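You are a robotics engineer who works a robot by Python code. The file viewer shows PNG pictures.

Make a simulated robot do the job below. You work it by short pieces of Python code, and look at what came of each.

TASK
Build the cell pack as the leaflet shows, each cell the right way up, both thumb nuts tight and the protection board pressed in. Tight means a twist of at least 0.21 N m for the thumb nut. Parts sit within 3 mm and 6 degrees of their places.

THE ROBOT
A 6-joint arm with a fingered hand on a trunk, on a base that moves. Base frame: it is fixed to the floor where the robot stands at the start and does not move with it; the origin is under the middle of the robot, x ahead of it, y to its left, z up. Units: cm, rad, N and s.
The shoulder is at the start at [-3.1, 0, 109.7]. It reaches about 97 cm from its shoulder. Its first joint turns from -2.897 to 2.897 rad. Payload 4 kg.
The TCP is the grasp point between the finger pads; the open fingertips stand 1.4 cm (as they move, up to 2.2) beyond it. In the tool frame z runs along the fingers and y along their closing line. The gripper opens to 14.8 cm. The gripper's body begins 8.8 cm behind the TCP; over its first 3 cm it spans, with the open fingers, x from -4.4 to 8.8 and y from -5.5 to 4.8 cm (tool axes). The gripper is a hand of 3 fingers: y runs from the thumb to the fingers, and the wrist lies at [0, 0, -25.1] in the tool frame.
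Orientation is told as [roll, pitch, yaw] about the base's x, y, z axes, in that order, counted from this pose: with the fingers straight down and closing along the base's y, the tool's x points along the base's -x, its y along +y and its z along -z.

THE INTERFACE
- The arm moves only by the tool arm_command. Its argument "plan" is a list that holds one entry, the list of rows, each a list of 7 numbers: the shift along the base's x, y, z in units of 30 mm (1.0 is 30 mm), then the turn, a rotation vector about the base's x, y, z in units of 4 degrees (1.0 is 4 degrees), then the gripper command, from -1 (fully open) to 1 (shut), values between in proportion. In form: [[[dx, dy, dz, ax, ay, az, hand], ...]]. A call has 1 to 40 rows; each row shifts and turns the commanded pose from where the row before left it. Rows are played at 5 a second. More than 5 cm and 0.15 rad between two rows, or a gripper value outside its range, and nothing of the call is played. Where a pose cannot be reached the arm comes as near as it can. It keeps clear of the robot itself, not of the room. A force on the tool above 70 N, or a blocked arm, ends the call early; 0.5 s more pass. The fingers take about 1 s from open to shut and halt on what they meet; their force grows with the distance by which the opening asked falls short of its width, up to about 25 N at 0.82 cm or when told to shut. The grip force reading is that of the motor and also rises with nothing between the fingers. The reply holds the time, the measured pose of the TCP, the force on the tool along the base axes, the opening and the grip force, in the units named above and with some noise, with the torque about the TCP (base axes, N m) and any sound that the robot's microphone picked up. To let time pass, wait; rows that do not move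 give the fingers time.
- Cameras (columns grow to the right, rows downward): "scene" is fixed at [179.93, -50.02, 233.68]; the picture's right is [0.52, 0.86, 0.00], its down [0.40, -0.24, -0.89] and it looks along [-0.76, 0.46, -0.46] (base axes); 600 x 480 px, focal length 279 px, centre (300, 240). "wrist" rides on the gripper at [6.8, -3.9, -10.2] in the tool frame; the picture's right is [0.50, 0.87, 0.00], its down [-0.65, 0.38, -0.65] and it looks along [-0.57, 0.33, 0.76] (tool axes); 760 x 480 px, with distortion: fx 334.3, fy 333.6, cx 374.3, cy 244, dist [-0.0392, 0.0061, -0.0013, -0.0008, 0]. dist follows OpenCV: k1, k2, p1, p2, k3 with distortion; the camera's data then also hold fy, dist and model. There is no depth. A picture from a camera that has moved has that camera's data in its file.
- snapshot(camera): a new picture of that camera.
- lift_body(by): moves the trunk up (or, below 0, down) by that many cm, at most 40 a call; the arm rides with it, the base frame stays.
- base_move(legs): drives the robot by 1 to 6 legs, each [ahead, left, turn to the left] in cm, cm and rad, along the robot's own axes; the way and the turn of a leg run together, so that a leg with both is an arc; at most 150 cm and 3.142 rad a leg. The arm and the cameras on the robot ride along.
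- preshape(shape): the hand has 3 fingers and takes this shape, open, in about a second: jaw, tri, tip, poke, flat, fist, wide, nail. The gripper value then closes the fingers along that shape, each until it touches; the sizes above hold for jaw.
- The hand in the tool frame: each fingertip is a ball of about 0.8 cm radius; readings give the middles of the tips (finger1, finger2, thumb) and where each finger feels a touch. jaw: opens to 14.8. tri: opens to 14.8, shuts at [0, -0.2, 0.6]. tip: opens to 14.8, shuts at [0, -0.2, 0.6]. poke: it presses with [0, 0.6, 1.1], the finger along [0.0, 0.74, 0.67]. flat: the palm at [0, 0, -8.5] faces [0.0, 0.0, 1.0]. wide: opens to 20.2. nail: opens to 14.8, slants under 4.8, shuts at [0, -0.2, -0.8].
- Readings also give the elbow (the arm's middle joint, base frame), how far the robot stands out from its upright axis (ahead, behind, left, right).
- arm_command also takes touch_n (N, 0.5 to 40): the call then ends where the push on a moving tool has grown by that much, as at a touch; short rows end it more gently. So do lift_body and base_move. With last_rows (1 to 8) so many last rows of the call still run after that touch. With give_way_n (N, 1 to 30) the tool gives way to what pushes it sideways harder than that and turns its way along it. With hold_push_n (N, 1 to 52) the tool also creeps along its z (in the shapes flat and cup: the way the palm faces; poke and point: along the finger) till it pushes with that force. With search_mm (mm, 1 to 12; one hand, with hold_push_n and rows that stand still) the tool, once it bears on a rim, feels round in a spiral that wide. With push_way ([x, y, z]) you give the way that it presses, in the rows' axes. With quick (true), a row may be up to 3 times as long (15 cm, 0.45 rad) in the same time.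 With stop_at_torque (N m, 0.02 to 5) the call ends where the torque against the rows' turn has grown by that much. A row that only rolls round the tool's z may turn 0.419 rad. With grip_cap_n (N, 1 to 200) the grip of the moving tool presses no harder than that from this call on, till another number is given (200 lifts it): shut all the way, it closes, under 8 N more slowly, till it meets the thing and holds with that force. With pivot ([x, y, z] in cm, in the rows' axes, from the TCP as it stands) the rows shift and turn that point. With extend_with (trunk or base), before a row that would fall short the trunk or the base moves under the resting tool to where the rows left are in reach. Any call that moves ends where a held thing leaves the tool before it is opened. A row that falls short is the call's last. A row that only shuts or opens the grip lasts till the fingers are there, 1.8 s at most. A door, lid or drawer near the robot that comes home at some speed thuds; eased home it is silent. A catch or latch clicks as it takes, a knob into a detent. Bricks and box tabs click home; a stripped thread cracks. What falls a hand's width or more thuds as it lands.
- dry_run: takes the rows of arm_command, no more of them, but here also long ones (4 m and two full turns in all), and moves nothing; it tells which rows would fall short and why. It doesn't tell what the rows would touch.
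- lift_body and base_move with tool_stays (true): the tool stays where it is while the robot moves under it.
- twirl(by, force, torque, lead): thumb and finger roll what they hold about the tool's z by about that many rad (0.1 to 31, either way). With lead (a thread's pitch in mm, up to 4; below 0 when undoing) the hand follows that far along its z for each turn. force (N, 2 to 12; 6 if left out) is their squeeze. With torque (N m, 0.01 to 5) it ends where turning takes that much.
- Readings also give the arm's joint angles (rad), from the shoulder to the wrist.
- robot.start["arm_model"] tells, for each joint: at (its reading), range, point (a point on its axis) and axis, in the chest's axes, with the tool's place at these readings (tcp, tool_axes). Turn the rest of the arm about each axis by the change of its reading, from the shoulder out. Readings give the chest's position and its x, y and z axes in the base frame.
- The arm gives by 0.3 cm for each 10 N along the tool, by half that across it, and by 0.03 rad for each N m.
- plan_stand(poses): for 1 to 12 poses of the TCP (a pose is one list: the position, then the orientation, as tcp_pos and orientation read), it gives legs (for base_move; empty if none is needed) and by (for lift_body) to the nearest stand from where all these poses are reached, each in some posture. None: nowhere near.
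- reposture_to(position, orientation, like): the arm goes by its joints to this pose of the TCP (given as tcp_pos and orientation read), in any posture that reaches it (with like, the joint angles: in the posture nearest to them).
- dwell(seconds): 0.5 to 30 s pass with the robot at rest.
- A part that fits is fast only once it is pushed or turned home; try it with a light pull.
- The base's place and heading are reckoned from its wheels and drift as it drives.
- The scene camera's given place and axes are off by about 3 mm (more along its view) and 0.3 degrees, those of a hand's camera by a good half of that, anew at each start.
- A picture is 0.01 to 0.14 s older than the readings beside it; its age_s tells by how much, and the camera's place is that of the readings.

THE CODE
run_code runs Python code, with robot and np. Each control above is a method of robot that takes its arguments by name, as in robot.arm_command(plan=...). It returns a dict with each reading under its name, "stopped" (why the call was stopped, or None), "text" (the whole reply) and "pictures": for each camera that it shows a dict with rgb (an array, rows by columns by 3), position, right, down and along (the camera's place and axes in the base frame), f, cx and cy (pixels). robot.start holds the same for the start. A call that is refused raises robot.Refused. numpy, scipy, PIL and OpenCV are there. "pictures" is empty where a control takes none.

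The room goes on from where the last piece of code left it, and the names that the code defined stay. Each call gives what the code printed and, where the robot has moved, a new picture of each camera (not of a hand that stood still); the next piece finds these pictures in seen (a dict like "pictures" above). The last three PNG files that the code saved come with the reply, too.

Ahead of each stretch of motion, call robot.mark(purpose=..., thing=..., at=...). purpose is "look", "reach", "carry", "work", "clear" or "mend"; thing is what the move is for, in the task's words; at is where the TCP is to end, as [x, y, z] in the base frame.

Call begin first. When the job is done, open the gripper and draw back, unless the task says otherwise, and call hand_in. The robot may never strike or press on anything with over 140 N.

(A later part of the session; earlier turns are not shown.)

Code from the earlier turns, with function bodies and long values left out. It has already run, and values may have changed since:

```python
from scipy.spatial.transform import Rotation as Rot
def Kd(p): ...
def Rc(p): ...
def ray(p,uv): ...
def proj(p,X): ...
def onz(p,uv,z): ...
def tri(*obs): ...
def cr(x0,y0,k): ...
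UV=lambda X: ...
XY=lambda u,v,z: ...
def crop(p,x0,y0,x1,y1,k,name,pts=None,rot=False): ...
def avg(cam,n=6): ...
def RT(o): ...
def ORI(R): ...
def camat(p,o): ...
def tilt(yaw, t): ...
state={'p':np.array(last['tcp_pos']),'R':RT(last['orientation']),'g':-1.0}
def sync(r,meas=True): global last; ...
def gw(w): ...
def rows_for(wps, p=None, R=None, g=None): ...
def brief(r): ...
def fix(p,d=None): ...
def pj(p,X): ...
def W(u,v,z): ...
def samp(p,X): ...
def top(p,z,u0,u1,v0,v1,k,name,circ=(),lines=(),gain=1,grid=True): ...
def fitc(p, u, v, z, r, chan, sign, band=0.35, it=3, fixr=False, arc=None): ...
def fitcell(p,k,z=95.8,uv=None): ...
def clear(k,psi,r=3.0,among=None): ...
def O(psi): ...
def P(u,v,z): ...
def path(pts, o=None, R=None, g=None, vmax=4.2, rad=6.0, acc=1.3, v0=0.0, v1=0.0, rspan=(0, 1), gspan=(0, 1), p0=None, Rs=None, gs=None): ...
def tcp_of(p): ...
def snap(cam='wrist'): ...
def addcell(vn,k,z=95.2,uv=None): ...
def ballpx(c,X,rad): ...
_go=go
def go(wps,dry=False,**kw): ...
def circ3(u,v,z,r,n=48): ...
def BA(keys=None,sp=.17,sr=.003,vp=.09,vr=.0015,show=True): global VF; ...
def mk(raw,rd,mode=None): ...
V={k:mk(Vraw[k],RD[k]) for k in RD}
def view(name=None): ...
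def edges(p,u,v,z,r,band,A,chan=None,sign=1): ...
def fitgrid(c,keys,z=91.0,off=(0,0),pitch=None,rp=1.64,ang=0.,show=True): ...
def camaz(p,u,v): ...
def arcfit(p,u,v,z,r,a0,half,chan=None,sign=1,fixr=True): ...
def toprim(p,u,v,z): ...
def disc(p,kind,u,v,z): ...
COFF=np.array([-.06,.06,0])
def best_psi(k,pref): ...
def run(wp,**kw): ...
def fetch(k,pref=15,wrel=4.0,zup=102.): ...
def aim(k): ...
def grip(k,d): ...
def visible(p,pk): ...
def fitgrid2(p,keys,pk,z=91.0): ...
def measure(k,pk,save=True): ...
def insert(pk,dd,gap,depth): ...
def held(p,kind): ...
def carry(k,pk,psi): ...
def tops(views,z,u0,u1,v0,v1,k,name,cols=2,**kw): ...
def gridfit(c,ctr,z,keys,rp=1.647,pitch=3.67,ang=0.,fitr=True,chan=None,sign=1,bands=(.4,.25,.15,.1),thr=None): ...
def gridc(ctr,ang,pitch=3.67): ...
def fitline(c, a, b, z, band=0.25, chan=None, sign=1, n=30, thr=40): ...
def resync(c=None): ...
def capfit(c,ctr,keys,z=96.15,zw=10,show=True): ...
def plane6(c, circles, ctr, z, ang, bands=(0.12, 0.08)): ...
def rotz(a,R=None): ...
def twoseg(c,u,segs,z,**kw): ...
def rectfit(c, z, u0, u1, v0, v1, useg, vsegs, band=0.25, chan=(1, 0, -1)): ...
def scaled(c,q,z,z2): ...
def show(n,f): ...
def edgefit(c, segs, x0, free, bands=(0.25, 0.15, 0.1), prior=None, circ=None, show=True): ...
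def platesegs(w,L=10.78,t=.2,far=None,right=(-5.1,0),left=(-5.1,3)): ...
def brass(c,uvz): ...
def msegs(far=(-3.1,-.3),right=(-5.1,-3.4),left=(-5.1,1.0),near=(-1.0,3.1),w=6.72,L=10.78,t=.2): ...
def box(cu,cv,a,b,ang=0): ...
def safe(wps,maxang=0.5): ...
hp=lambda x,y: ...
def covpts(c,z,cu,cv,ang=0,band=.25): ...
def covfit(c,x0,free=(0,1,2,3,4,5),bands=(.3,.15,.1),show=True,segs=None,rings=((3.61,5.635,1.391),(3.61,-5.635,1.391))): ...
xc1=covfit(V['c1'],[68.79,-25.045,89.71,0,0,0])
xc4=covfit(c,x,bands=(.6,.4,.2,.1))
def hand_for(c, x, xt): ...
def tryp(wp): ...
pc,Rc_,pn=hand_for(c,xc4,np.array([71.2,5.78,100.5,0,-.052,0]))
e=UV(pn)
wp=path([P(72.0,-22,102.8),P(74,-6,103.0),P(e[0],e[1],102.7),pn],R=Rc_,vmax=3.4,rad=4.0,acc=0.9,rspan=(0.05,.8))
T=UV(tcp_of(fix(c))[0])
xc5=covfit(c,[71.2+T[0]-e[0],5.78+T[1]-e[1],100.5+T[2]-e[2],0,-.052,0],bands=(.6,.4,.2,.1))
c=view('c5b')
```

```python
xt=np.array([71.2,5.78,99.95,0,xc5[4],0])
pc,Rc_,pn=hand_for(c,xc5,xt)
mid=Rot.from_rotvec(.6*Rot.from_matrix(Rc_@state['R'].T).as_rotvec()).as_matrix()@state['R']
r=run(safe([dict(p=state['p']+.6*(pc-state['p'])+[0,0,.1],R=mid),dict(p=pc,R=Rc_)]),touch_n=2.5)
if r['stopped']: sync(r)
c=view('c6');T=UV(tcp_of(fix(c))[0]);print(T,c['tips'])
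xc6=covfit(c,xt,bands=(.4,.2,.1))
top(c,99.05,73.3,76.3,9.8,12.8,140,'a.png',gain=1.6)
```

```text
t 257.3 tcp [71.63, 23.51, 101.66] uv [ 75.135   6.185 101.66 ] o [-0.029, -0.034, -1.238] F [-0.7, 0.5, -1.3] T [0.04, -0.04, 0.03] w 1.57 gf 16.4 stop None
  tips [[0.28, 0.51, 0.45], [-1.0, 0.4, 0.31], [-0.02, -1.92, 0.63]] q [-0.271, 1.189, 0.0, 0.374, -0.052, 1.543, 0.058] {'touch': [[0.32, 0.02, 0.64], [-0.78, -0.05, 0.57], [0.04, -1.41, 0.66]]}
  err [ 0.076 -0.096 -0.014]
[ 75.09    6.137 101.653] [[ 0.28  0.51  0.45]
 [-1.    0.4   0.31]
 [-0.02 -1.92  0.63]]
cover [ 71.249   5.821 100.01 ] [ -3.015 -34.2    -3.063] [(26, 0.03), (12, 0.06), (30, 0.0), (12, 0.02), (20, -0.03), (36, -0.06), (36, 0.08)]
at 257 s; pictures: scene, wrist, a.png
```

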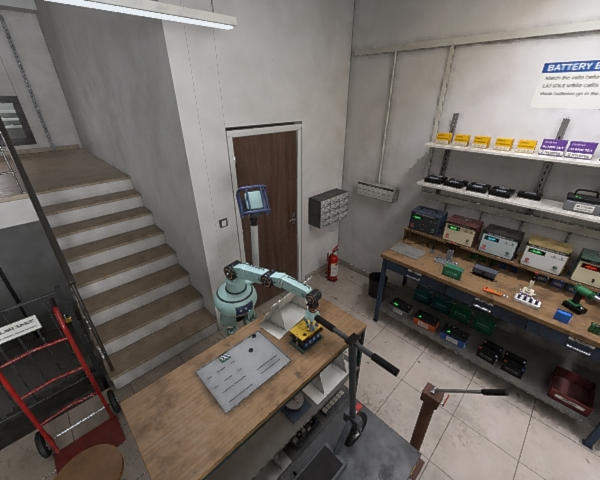

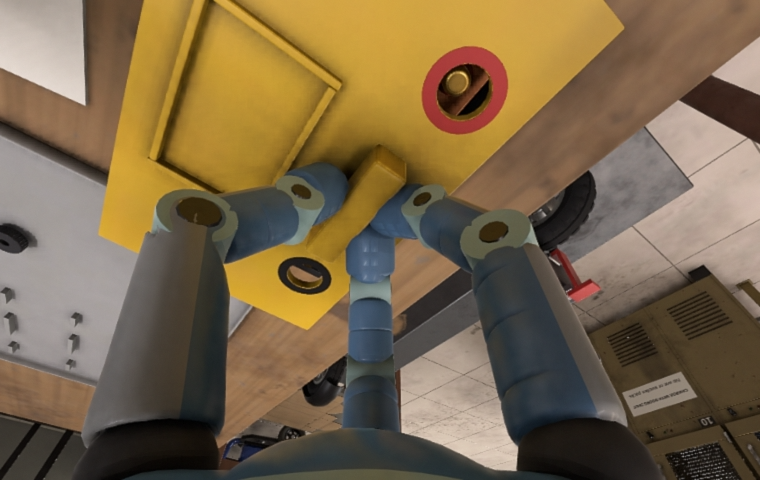

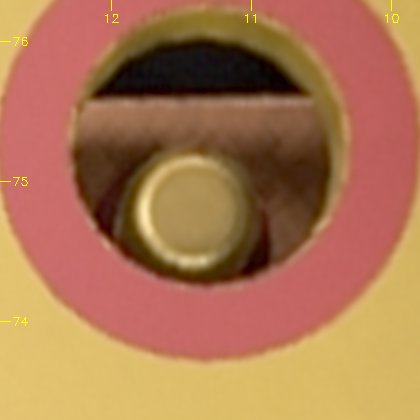

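```python
p0=state['p'].copy();d=W(-0.04,0.0,0)
r=run(safe([dict(p=p0+d+[0,0,-z]) for z in (.25,.5,.8,1.1,1.4,1.65,1.9,2.15)]),touch_n=3)
if r['stopped']: sync(r)
T6=T.copy();c=view('c7');T=UV(tcp_of(fix(c))[0]);print(T,c['tips'])
x=xc6.copy();x[:3]+=T-T6;xc7=covfit(c,x,bands=(.5,.3,.15,.1))
top(c,xc7[2],63,79,-5,15,45,'a.png')
```

```text
t 259.5 tcp [71.63, 23.53, 99.89] uv [75.14   6.205 99.89 ] o [-0.029, -0.034, -1.238] F [-1.6, 0.0, -2.2] T [0.03, -0.04, 0.02] w 1.6 gf 16.1 stop stopped in row 8: the force on the tool changed by as much as was asked; the commanded pose now lies on the row's line, as far along as the tool got
  tips [[0.33, 0.53, 0.41], [-1.0, 0.4, 0.31], [-0.06, -1.82, 0.43]] q [-0.271, 1.19, 0.0, 0.417, -0.052, 1.496, 0.059] {'touch': [[0.27, 0.16, 0.5], [-0.79, -0.04, 0.5], [0.07, -1.39, 0.55]]}
  err [0. 0. 0.]
[75.135  6.239 99.873] [[ 0.33  0.53  0.41]
 [-1.    0.4   0.31]
 [-0.06 -1.82  0.43]]
cover [71.279  5.924 98.32 ] [ 4.574 -9.171 -1.775] [(26, -0.02), (12, 0.02), (30, -0.02), (12, 0.03), (20, 0.0), (36, -0.08), (36, 0.09)]
at 259 s; pictures: scene, wrist, a.png
```

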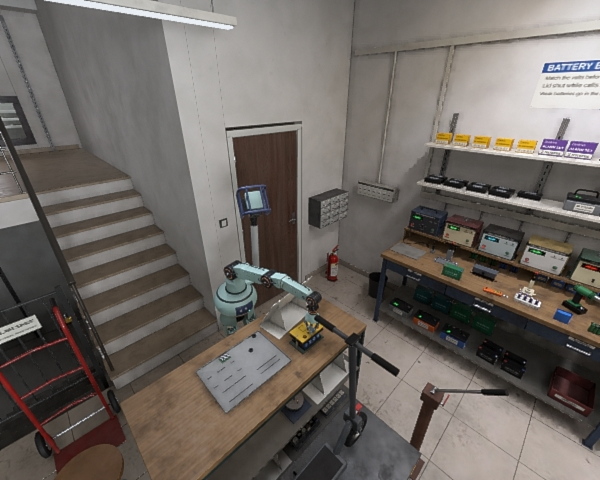

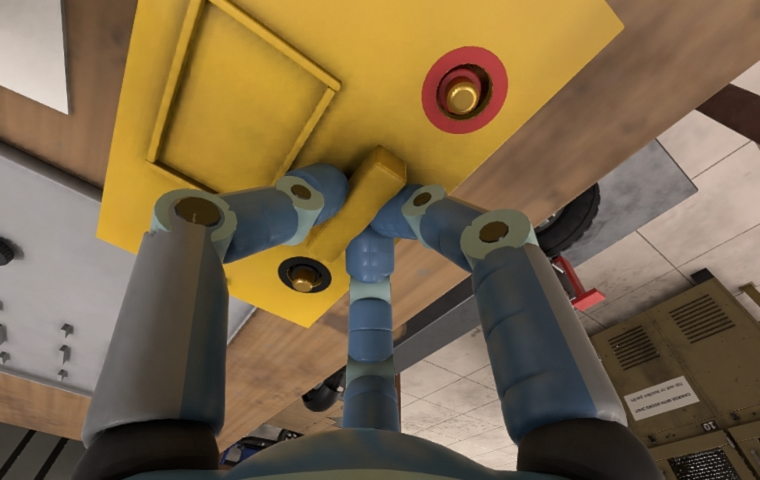

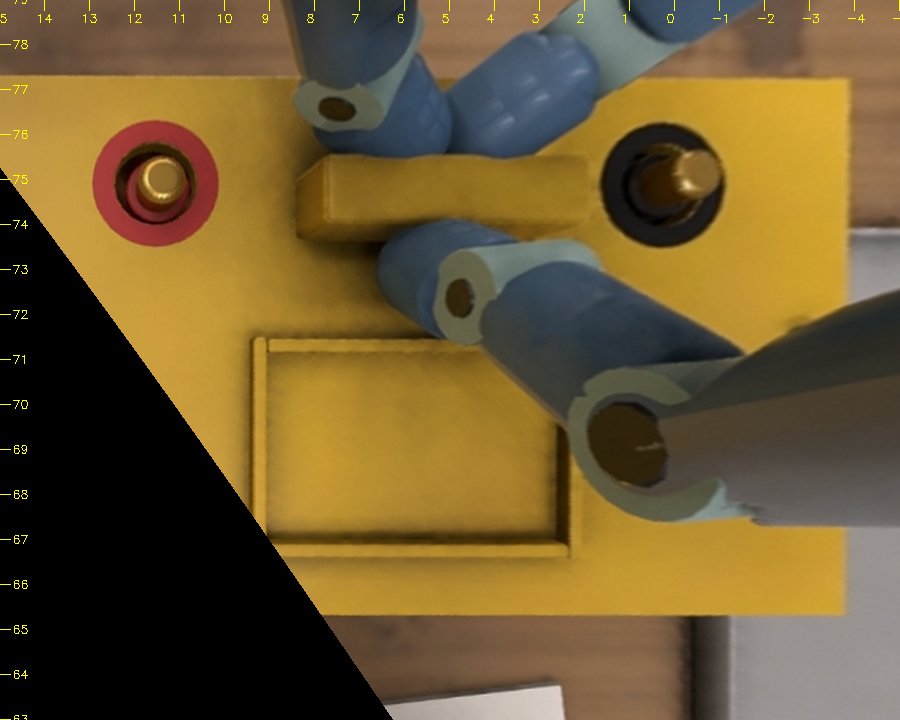

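```python
for k in ('c6','c7','m4','m5'):
    print(k,np.round(fitc(V[k],74.8,11.42,99.05,.36,(1,1,0),1,band=.08)[:4],3))
print('blk',np.round(brass(c,(74.83,0.25,99.0))[:4],3),np.round(brass(V['k6'],(74.83,0.2,99.0))[:4],3))
def ring_top(cc,x,sgn):
    q=np.array([3.61,5.635*sgn,0])@Rot.from_rotvec(x[3:]).as_matrix().T+x[:3];return q
for k,x in (('c5',xc5),('c4',xc4),('c1',xc1)):
    q=ring_top(V[k],x,-1);az=np.degrees(camaz(fix(V[k]),*q[:2]))
    f=fitc(V[k],q[0],q[1],q[2],.88,(0,1,-1),1,band=.15,arc=(az+120,az+240),fixr=False)
    print(k,q,f[:4])
    tops([V[k]],q[2],q[0]-1.6,q[0]+1.6,q[1]-1.6,q[1]+1.6,130,k+'.png',cols=1,gain=1.3)
    for t in (.3,.4,.5,.6,.7,.8):
        g=fitc(V[k],q[0],q[1],q[2]-t,.88,(0,0,1),1,band=.3,arc=(az+130,az+230),fixr=True);print('   ',t,np.round(np.array(g[:2])-q[:2],3))
```

```text
c6 [74.789 11.42   0.392  0.002]
c7 [74.779 11.451  0.42   0.013]
m4 [74.742 11.37   0.405  0.009]
m5 [74.87  11.368  0.39   0.016]
blk [74.903  0.265  0.45   0.022] [74.833  0.208  0.45   0.016]
c5 [ 74.578  -0.06  100.544] (np.float64(74.62594468449899), np.float64(-0.13460053872353267), np.float64(0.8833943641593085), 0.00667882975428713)
    0.3 [-0.018  0.185]
    0.4 [0.015 0.074]
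    0.5 [ 0.049 -0.037]
    0.6 [ 0.082 -0.148]
    0.7 [ 0.115 -0.259]
    0.8 [ 0.315 -1.005]
c4 [ 71.773 -30.699  93.79 ] (np.float64(71.84443021873945), np.float64(-30.73777252340459), np.float64(0.8998249524216818), 0.006271820718890042)
    0.3 [0.049 0.181]
    0.4 [0.079 0.071]
    0.5 [ 0.109 -0.04 ]
    0.6 [ 0.139 -0.15 ]
    0.7 [ 0.168 -0.26 ]
    0.8 [ 0.198 -0.371]
c1 [ 72.389 -30.68   89.713] (np.float64(72.40921922501086), np.float64(-30.739086771784972), np.float64(0.8984139742137592), 0.009419361746358768)
    0.3 [0.001 0.055]
    0.4 [-0.317 -0.107]
    0.5 [-0.034  0.128]
    0.6 [-0.001  0.02 ]
    0.7 [ 0.033 -0.088]
    0.8 [ 0.067 -0.196]
at 259 s; pictures: c5.png, c4.png, c1.png
```

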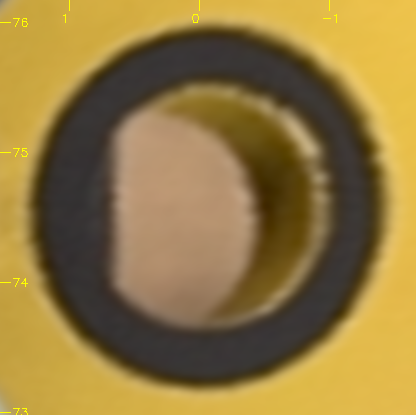

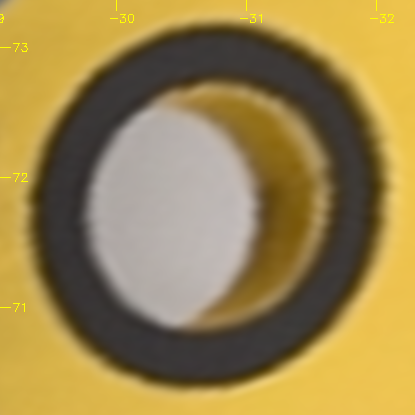

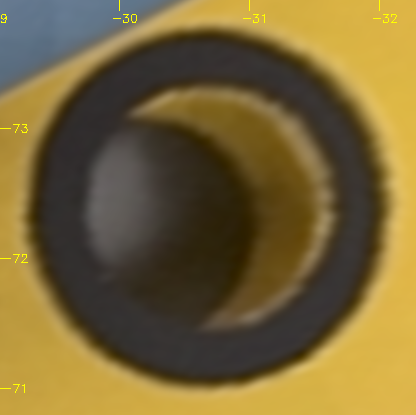

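```python
p0=state['p'].copy();d=W(-0.11,-0.07,0)
r=run(safe([dict(p=p0+d*.6),dict(p=p0+d+[0,0,-.05]),dict(p=p0+d+[0,0,-.17]),dict(p=p0+d+[0,0,-.3]),dict(p=p0+d+[0,0,-.43])]),touch_n=5)
if r['stopped']: sync(r)
T7=T.copy();c=view('c8');T=UV(tcp_of(fix(c))[0]);print(T,c['tips'])
x=xc7.copy();x[:3]+=T-T7;xc8=covfit(c,x,bands=(.5,.3,.15,.1))
print(np.round(fitc(c,74.8,11.42,99.05,.36,(1,1,0),1,band=.08)[:4],3))
```

```text
t 260.8 tcp [71.5, 23.49, 99.54] uv [75.004  6.196 99.54 ] o [-0.027, -0.038, -1.237] F [2.7, 0.2, -0.9] T [-0.05, -0.02, 0.03] w 1.6 gf 16.2 stop None
  tips [[0.33, 0.53, 0.41], [-0.99, 0.54, 0.31], [-0.06, -1.82, 0.43]] q [-0.272, 1.166, 0.0, 0.48, -0.054, 1.457, 0.063] {'touch': [[0.32, 0.08, 0.5], [-0.86, 0.04, 0.48], [0.04, -1.41, 0.52]]}
  err [-0.026  0.061  0.08 ]
[74.917  6.123 99.506] [[ 0.33  0.53  0.41]
 [-0.99  0.54  0.31]
 [-0.06 -1.82  0.43]]
cover [71.077  5.793 97.968] [-2.045 -6.667 -0.711] [(26, 0.0), (12, 0.03), (30, -0.03), (12, 0.02), (20, -0.01), (36, -0.09), (33, 0.08)]
[74.728 11.346  0.404  0.005]
at 261 s; pictures: scene, wrist
```

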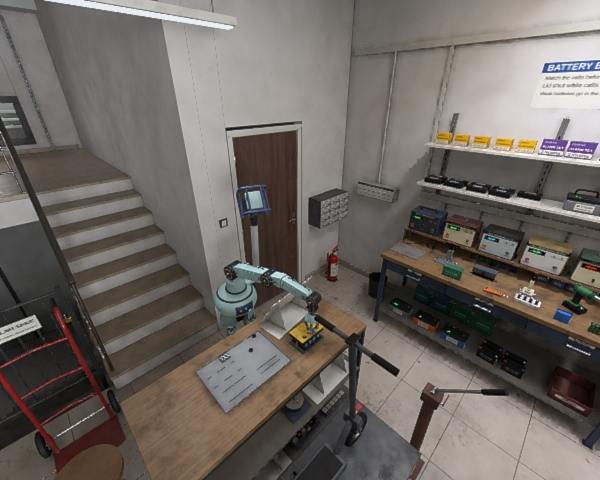

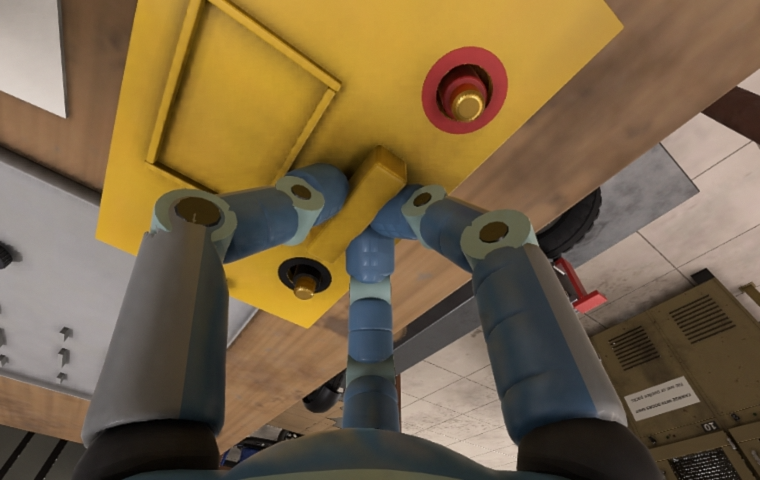

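```python
for nm,uv in (('n1',(52.6,-25.7)),('n2',(44.5,-17.4))):
    out=[]
    for k,cc in V.items():
        if 'dist' not in cc: continue
        p=fix(cc);X=W(*uv,89.2);Y=(X-p['position'])@Rc(p).T;q=pj(p,X)
        if Y[2]>0 and abs(Y[0]/Y[2])<1.2 and abs(Y[1]/Y[2])<.8 and 10<q[0]<750 and 10<q[1]<470:
            out.append((k,round(float(np.linalg.norm(Y)),1),tuple(np.round(q).astype(int).tolist())))
    print(nm,out)
tops([V[k] for k in ('5','6','10','a_B3','a_B2','k2','k6','c5')],89.3,49.6,55.6,-28.7,-22.7,55,'a.png',cols=4,gain=1.8)
```

```text
n1 [('3', 57.0, (361, 225)), ('4', 61.7, (104, 157)), ('5', 24.8, (473, 88)), ('6', 18.4, (503, 115)), ('7', 18.4, (506, 118)), ('10', 18.4, (320, 15)), ('a_B6', 19.6, (511, 58)), ('a_B5', 21.8, (427, 193)), ('a_R1', 19.7, (219, 36)), ('a_R5', 35.5, (522, 335)), ('a_R6', 41.1, (578, 353)), ('a_B4', 24.6, (380, 258)), ('a_B3', 22.5, (315, 209)), ('a_B2', 21.5, (252, 158)), ('h4', 46.6, (93, 284)), ('h5', 46.6, (88, 287)), ('h6', 45.7, (78, 302)), ('h7', 45.7, (72, 304)), ('h8', 45.5, (75, 302)), ('h9', 44.3, (50, 330)), ('r4', 52.3, (31, 315)), ('r5', 51.5, (23, 330)), ('m4', 45.8, (63, 304)), ('m5', 45.0, (51, 319)), ('k2', 43.3, (18, 250)), ('k3', 43.2, (23, 272)), ('k4', 42.8, (11, 242)), ('k6', 43.4, (36, 230)), ('c5', 48.3, (18, 246)), ('c5b', 48.3, (18, 246))]
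n2 [('3', 55.1, (427, 205)), ('4', 54.1, (144, 104)), ('5', 30.5, (617, 135)), ('6', 25.5, (685, 173)), ('7', 25.5, (687, 176)), ('a_B5', 26.2, (604, 194)), ('a_R1', 18.8, (466, 37)), ('a_R5', 41.0, (644, 328)), ('a_R6', 46.7, (696, 340)), ('a_B4', 27.4, (535, 259)), ('a_B3', 24.0, (486, 222)), ('a_B2', 20.8, (449, 160))]
at 261 s; pictures: a.png
```

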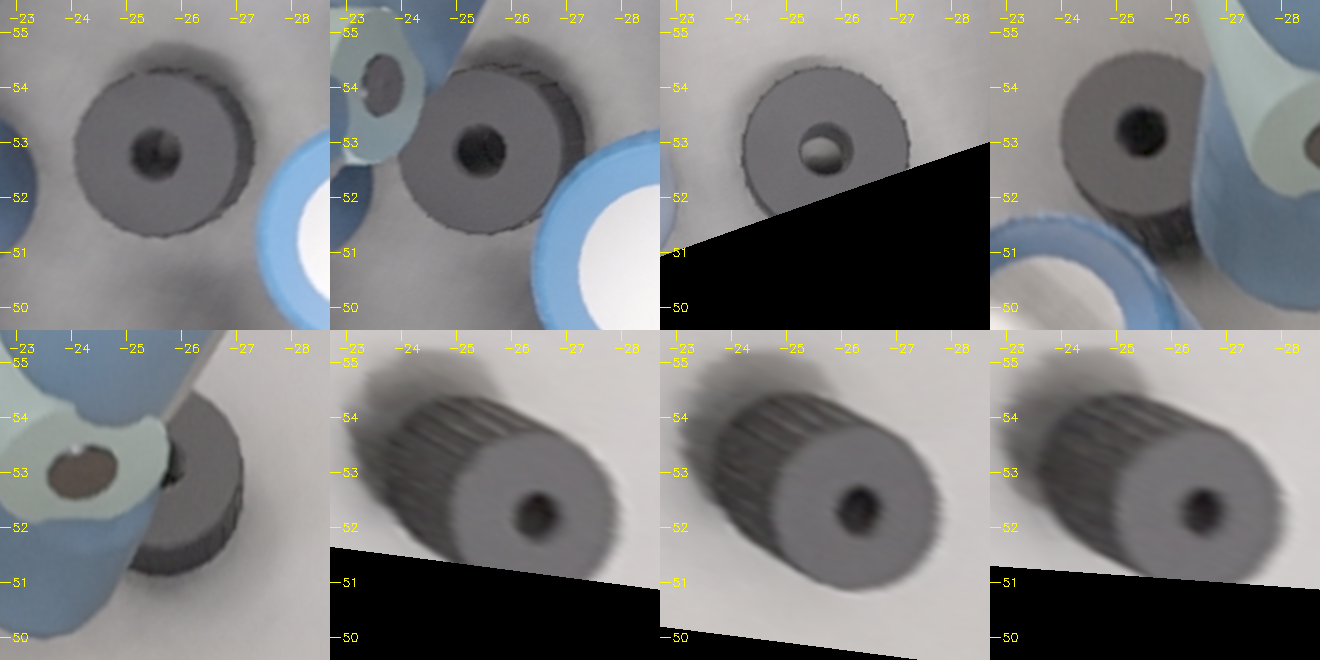

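```python
def holefit(cc,u,v,z,band=.3): return fitc(cc,u,v,z,.46,(1,1,1),-1,band=band,it=4)
obs=[]
for k,uv in (('5',(52.8,-25.53)),('6',(52.85,-25.42)),('10',(52.87,-25.72)),('a_B3',(53.2,-25.45))):
    f=holefit(V[k],*uv,89.3,band=.15);print(k,np.round(f[:4],2));obs.append((fix(V[k]),f[4]))
X,e=tri(*obs);print('old frame',UV(X),e)
o2=[]
for k,uv in (('k2',(52.2,-26.45)),('k6',(52.3,-26.3)),('c5',(52.3,-26.55))):
    f=holefit(V[k],*uv,89.3,band=.2);print(k,np.round(f[:4],2),UV(onz(fix(V[k]),f[4],X[2])))
tops([V[k] for k in ('5','6','a_B5','a_R1','a_B4','a_B3','a_B2','a_R5')],X[2],41.5,47.5,-20.4,-14.4,55,'a.png',cols=4,gain=1.8)
crop(V['k6'],0,195,90,265,10,'b.png')
```

```text
5 [ 52.79 -25.53   0.48   0.01]
6 [ 52.84 -25.46   0.47   0.02]
10 [ 52.88 -25.72   0.5    0.01]
a_B3 [ 53.19 -25.47   0.48   0.01]
old frame [ 52.856 -25.686  89.756] [0.54, 1.05, 1.23, 0.61]
k2 [ 52.22 -26.46   0.42   0.02] [ 52.612 -25.751  89.756]
k6 [ 52.32 -26.32   0.43   0.02] [ 52.674 -25.685  89.756]
c5 [ 52.3  -26.57   0.41   0.02] [ 52.669 -25.793  89.756]
at 261 s; pictures: a.png, b.png
```

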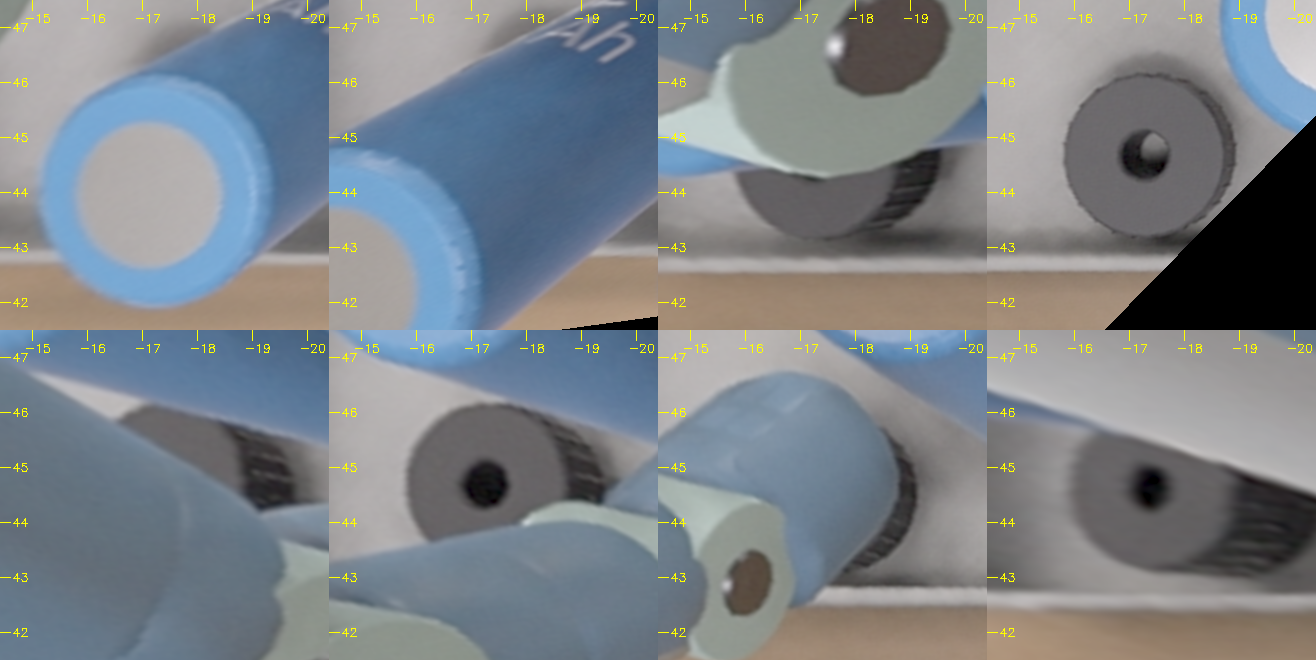

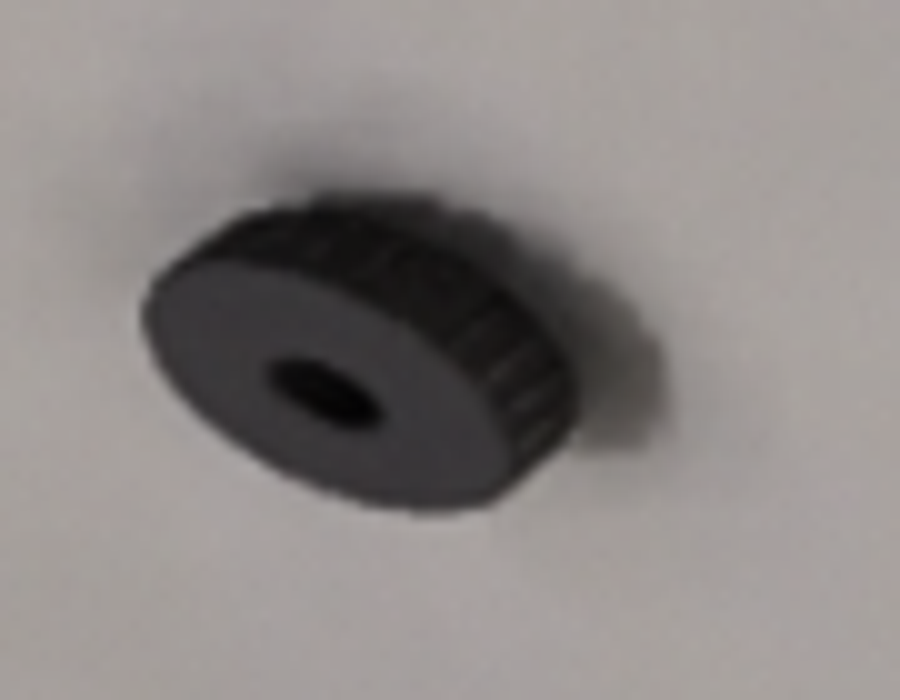

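```python
for k in ('5','6','a_R1','a_B2','a_B3','a_B5','a_B4','a_R5','3'): print(k,np.round(UV(fix(V[k])['position']),1))
tops([V[k] for k in ('5','6','a_R1','a_B2','a_B3','a_B5')],89.3,41,47,-21,-11,44,'a.png',cols=3,gain=1.2)
crop(V['a_R1'],400,0,620,140,6,'b.png')
```

```text
5 [ 55.  -34.4 112.2]
6 [ 55.1 -33.9 105.4]
a_R1 [ 45.5 -22.4 107.3]
a_B2 [ 41.2 -27.  107.3]
a_B3 [ 41.4 -32.9 107.3]
a_B5 [ 46.8 -36.1 107.5]
a_B4 [ 41.  -37.8 107.2]
a_R5 [ 41.  -54.  107.3]
3 [ 19.6 -37.2 134.2]
at 261 s; pictures: a.png, b.png
```

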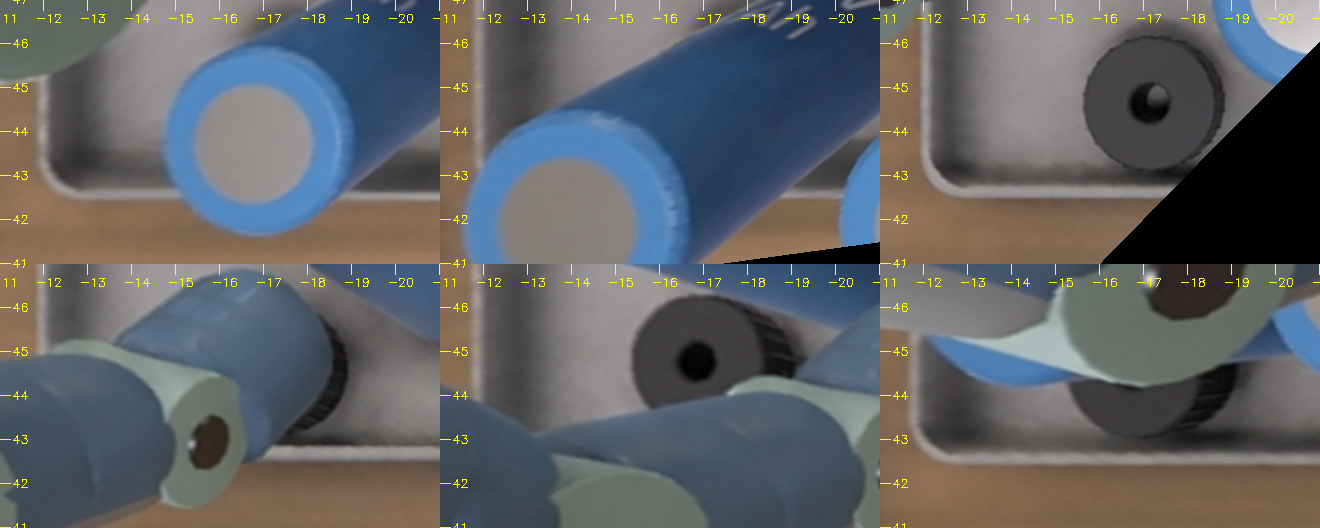

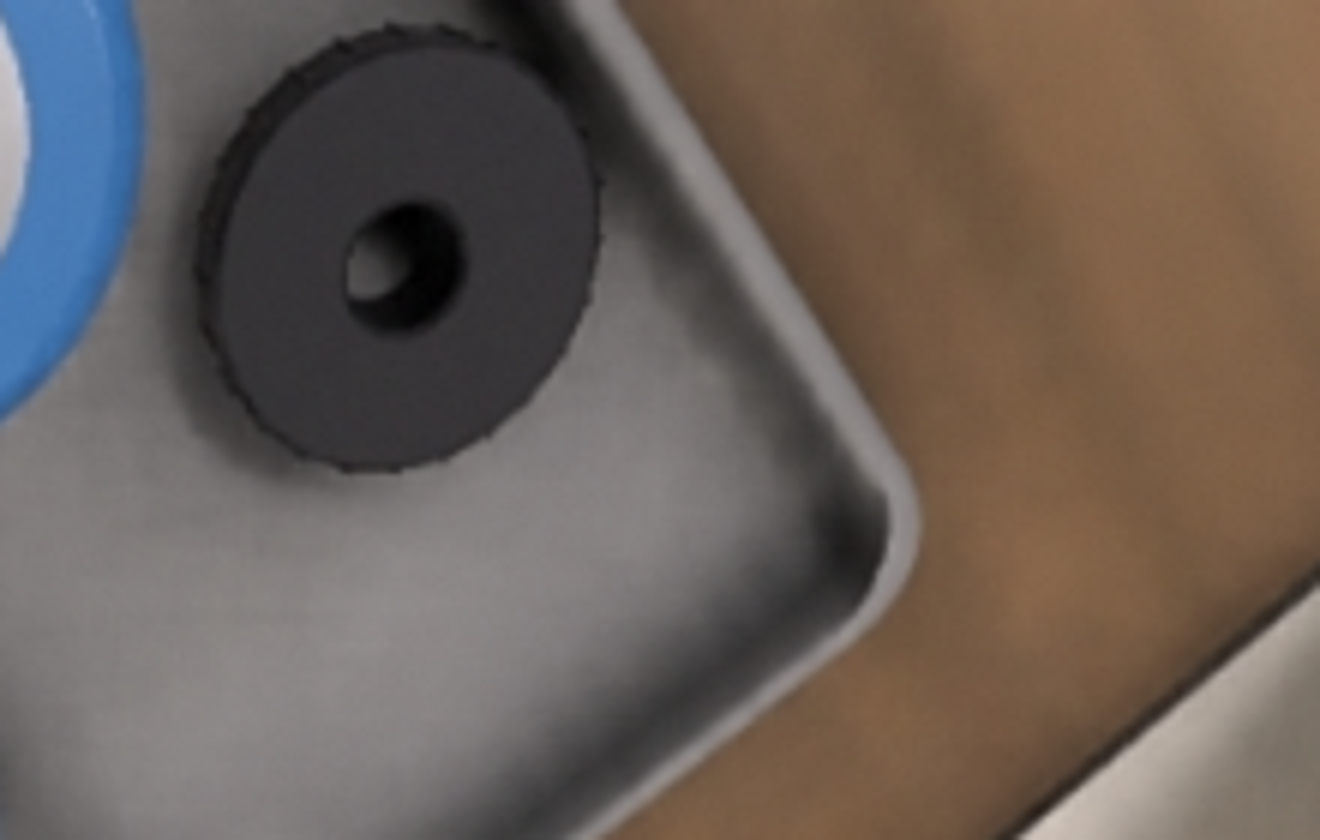

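```python
robot.mark(purpose='clear',thing='cover',at=list(P(73.8,4.0,102.6)))
p0=state['p'].copy();s=UV(p0);R0=state['R'].copy();R1=RT(O(-90))
rm=lambda f:Rot.from_rotvec(f*Rot.from_matrix(R1@R0.T).as_rotvec()).as_matrix()@R0
r=run(safe([dict(g=gw(3.4)),dict(n=1),dict(p=P(s[0],s[1],s[2]+.7)),dict(p=P(s[0]-.1,s[1],s[2]+1.9),R=rm(.5)),dict(p=P(73.8,4.0,102.6),R=R1)]))
r=robot.preshape(shape='tip');print(r['text']);last=r
state['g']=-1.0
c=view('c9');T=UV(tcp_of(fix(c))[0]);print(T,c['tips'])
xc9=covfit(c,[71.15,5.78,98.0,0,0,0],bands=(.3,.15,.1))
top(c,98.0,63,79,-5,15,45,'a.png')
```

```text
t 264.7 tcp [70.84, 21.09, 102.65] uv [ 73.804   4.016 102.65 ] o [-0.029, -0.035, -2.573] F [0.3, 0.0, -0.5] T [0.01, 0.01, -0.01] w 3.46 gf 0.1 stop None
  tips [[2.22, 1.24, 0.65], [-2.16, 1.24, 0.58], [0.01, -2.46, 0.56]] q [-0.223, 1.059, 0.0, 0.604, 0.005, 1.452, 1.342] {}
  err [0.004 0.016 0.05 ]
clock: 265.6
tcp_pos: [70.83, 21.08, 102.65]
orientation: [-0.029, -0.035, -2.572]
ft_force: [-0.4, -0.6, -0.6]
ft_torque: [-0.03, -0.02, 0.01]
width: 14.06
grip_force: 0.0
shape: tip
fingertips: [[7.0, 4.02, 0.69], [-7.03, 3.95, 0.66], [0.02, -8.08, 0.6]]
joint angles: [-0.223, 1.059, 0.0, 0.606, 0.005, 1.452, 1.34]
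elbow: [39.34, 9.32, 129.41]
trunk travel left (down, up): [-31.6, 0.1]
robot x, y, heading: [6.4, -2.03, 0.113]
stands out: [75.6, 26.0, 34.9, 26.0]
chest position: [2.74, -2.78, 117.1]
chest axes: [[0.9907, 0.1168, -0.0691], [-0.1171, 0.9931, 0.0], [0.0686, 0.0081, 0.9976]]
stops so far: 1
[ 72.441   6.118 102.731] [[ 7.    4.02  0.69]
 [-7.03  3.95  0.66]
 [ 0.02 -8.08  0.6 ]]
cover [71.067  5.676 97.737] [ 0.528 24.935  5.678] [(14, 0.17), (8, -0.07), (3, -0.01), (4, -0.61), (6, 0.07), (14, 0.0), (6, 0.01)]
at 266 s; pictures: scene, wrist, a.png
```

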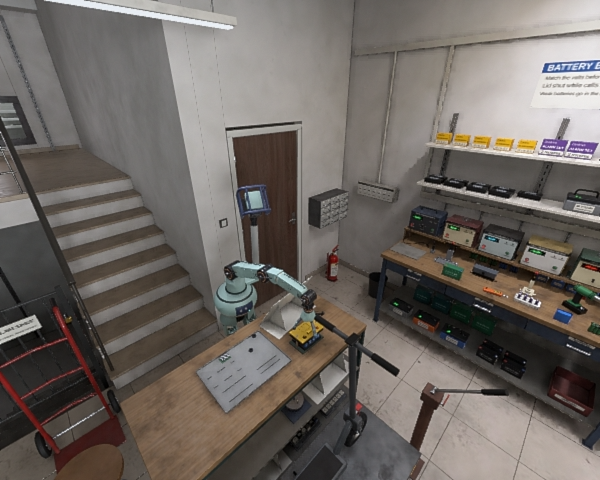

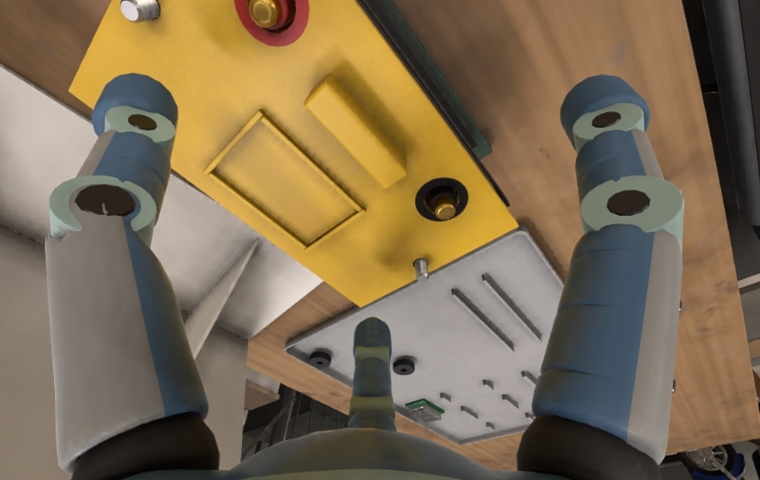

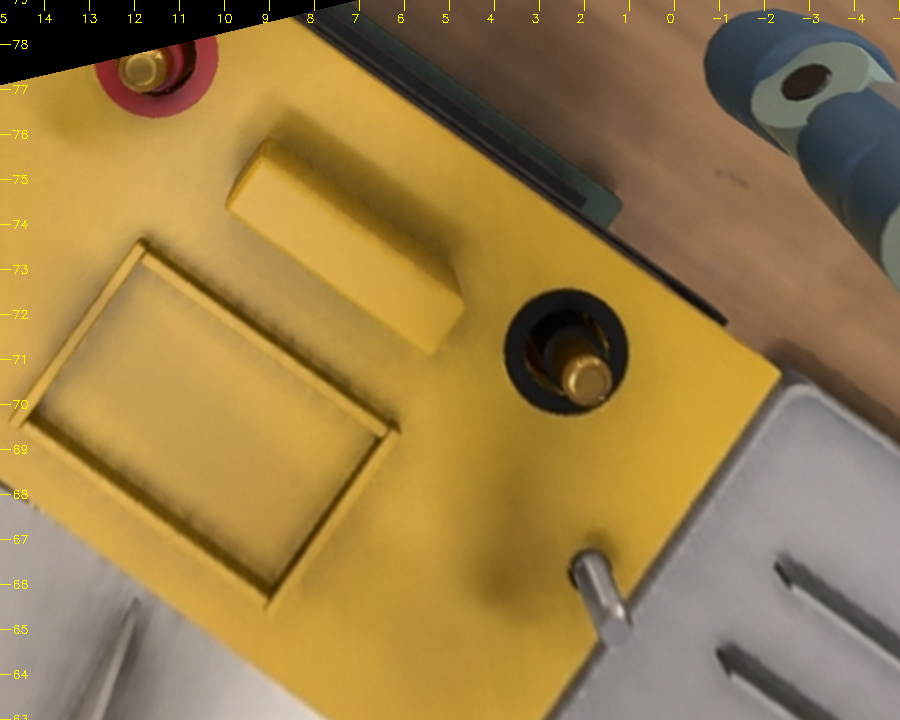

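```python
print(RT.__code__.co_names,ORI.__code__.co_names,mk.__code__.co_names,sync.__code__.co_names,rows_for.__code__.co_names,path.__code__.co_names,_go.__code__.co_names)
R0=np.diag([-1.,1,-1])
print(RT(last['orientation']),state['R'])
c=view('c9');T=UV(tcp_of(fix(c))[0]);print(T)
xc9=covfit(c,[71.15,5.78,98.0,0,0,0],bands=(.3,.15,.1),segs=[((5.98,5),(5.98,-9.5)),((-5.98,1.5),(-5.98,-9.5)),((-5.5,-9.795),(5.7,-9.795))])
top(c,98.0,63,79,-5,16,45,'a.png')
top(c,89.76,40,58,-46,-10,30,'b.png')
# names that the helpers depend on, so that I do not overwrite them again
import types
fn=[v for v in list(globals().values()) if isinstance(v,types.FunctionType)]
def names(co):
    s=set(co.co_names)
    for k in co.co_consts:
        if isinstance(k,types.CodeType): s|=names(k)
    return s
dep={}
for f in fn:
    for n in names(f.__code__):
        if n in globals() and not isinstance(globals()[n],(types.FunctionType,types.ModuleType)): dep.setdefault(n,[]).append(f.__name__)
print({k:v[:3] for k,v in dep.items()})
```

```text
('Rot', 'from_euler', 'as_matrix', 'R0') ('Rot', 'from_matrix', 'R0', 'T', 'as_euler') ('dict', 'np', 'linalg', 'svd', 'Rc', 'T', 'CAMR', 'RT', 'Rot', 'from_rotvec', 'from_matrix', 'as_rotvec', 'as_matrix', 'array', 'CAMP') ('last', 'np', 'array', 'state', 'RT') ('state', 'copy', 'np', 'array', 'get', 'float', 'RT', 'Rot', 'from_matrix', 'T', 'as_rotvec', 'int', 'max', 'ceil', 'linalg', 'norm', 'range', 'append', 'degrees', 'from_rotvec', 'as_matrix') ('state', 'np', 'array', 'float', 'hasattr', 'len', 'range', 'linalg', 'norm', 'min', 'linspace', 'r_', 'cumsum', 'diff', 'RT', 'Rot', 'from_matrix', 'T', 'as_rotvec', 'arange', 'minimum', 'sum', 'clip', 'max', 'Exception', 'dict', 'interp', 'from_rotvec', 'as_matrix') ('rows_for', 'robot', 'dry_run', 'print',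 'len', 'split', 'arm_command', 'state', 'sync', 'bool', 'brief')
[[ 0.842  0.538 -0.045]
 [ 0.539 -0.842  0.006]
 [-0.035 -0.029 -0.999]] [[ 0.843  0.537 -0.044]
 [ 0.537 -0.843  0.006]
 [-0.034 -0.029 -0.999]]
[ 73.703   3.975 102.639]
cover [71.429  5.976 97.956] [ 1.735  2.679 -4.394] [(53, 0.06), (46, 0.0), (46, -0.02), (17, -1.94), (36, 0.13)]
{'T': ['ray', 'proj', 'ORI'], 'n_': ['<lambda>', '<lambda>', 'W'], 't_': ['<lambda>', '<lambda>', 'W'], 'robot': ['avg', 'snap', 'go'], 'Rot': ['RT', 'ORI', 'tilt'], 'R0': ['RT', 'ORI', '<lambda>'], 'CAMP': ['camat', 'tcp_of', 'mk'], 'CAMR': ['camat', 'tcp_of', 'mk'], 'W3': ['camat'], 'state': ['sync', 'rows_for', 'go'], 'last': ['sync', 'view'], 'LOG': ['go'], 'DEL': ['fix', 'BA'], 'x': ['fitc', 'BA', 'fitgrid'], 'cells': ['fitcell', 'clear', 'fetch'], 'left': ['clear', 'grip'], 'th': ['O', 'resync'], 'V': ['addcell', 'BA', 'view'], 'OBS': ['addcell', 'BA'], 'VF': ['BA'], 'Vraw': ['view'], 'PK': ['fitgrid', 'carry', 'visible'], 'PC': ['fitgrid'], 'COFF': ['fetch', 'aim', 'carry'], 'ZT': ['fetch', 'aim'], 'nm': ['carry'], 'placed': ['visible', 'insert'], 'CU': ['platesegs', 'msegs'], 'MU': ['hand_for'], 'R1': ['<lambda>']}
at 266 s; pictures: a.png, b.png
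```

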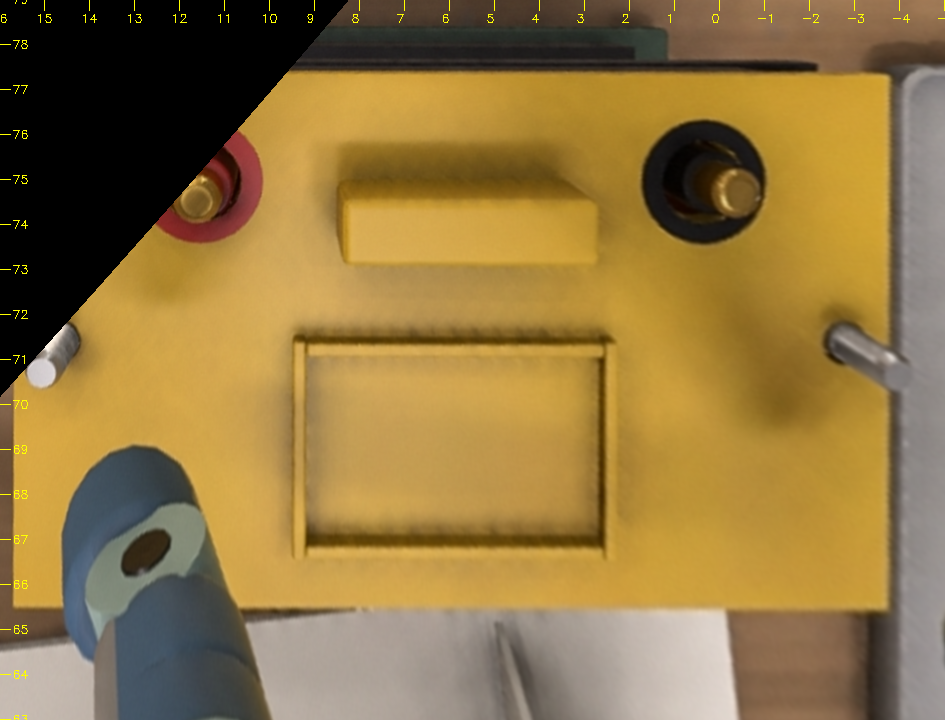

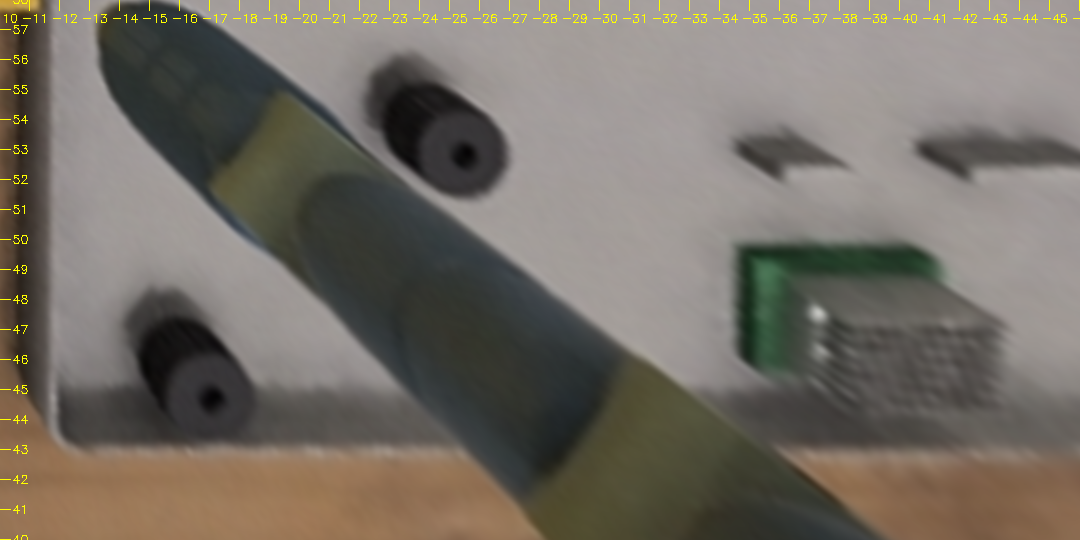

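```python
robot.mark(purpose='reach',thing='thumb nut',at=list(P(52.66,-25.8,90.05)))
wp=path([P(68,-13,102),P(52.66,-25.8,96.5),P(52.66,-25.8,92.4)],o=O(-150),g=gw(4.2),vmax=4.2,rad=5.0,acc=1.2,gspan=(0,.6),rspan=(0,.7))
for w in wp: print(np.round(UV(w['p']),1),end=' ')
r=run(safe(wp))
c=view('n0');T=UV(tcp_of(fix(c))[0]);print(T,c['tips'])
f=holefit(c,52.66,-25.8,89.76);print(np.round(f[:4],3))
top(c,89.76,49,56.5,-29.5,-22,100,'a.png',gain=1.8,circ=[(f[0],f[1],1.5)])
```

```text
[ 73.6   3.3 102.6] [ 73.    1.5 102.5] [ 72.   -1.3 102.4] [ 70.8  -4.9 102.3] [ 69.5  -8.5 102.2] [ 67.9 -11.9 101.8] [ 65.6 -14.9 101.1] [ 62.9 -17.3 100.2] [ 60.  -19.6  99.1] [ 57.2 -22.   98.1] [ 54.5 -24.3  96.8] [ 53.  -25.5  94.7] [ 52.7 -25.8  93.1] [ 52.7 -25.8  92.4] t 269.0 tcp [57.05, -12.77, 92.44] uv [ 52.509 -25.703  92.44 ] o [0.001, 0.0, -2.379] F [0.0, -0.1, 0.5] T [-0.01, 0.02, -0.02] w 4.29 gf 0.0 stop None
  tips [[2.51, 1.5, 0.64], [-2.53, 1.38, 0.58], [-0.05, -2.93, 0.63]] q [0.319, 0.665, 0.0, 1.735, 0.035, 0.674, 0.579] {}
  err [-0.151  0.097  0.04 ]
[ 52.47  -25.719  92.494] [[ 2.51  1.5   0.64]
 [-2.53  1.38  0.58]
 [-0.05 -2.93  0.63]]
[ 52.713 -25.548   0.448   0.009]
at 269 s; pictures: scene, wrist, a.png
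```

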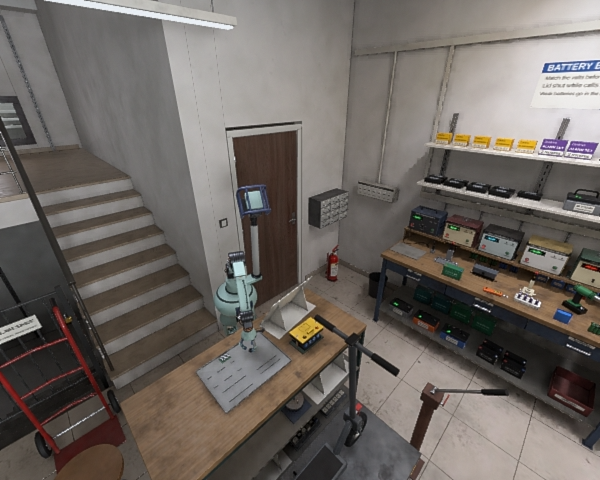

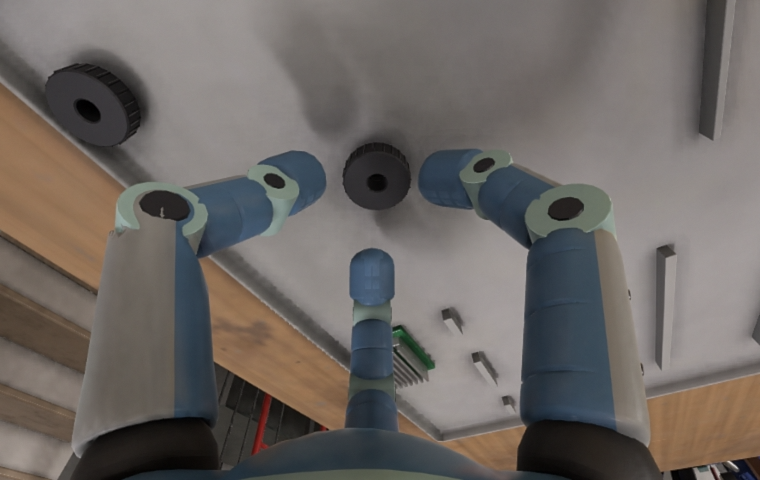

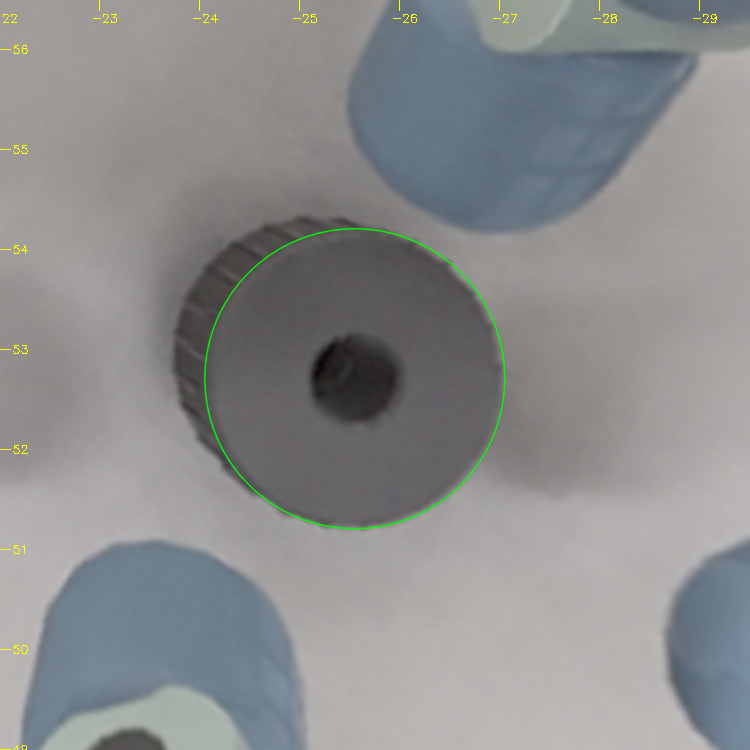

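```python
print(COFF)
f2=holefit(c,44.5,-17.3,89.76);print(np.round(f2[:4],3))
def wheel(cc,u,v,z,r=1.48,band=.2):
    az=np.degrees(camaz(fix(cc),u,v));return fitc(cc,u,v,z,r,(1,1,1),-1,band=band,arc=(az+95,az+265),fixr=False)
print(np.round(wheel(c,f[0],f[1],89.76)[:4],3),np.round(wheel(V['5'],52.85,-25.68,89.76)[:4],3))
top(c,89.4,41,48,-21,-13,100,'a.png',gain=1.5)
for k in ('k1','k2','k4','k5'):
    cc=V[k];Tp,Tr=tcp_of(fix(cc));b=brass(cc,(*UV(Tp)[:2]+[0.05,.15],Tp[2]+.75));print(k,(W(b[0],b[1],Tp[2]+.75)-Tp)@Tr)
```

```text
[-0.06  0.06  0.  ]
[ 44.575 -17.151   0.435   0.01 ]
[ 52.702 -25.527   1.487   0.005] [ 52.849 -25.748   1.506   0.007]
k1 [ 0.157  0.01  -0.75 ]
k2 [ 0.181  0.072 -0.75 ]
k4 [ 0.208  0.12  -0.751]
k5 [ 0.216  0.095 -0.751]
at 269 s; pictures: a.png
```

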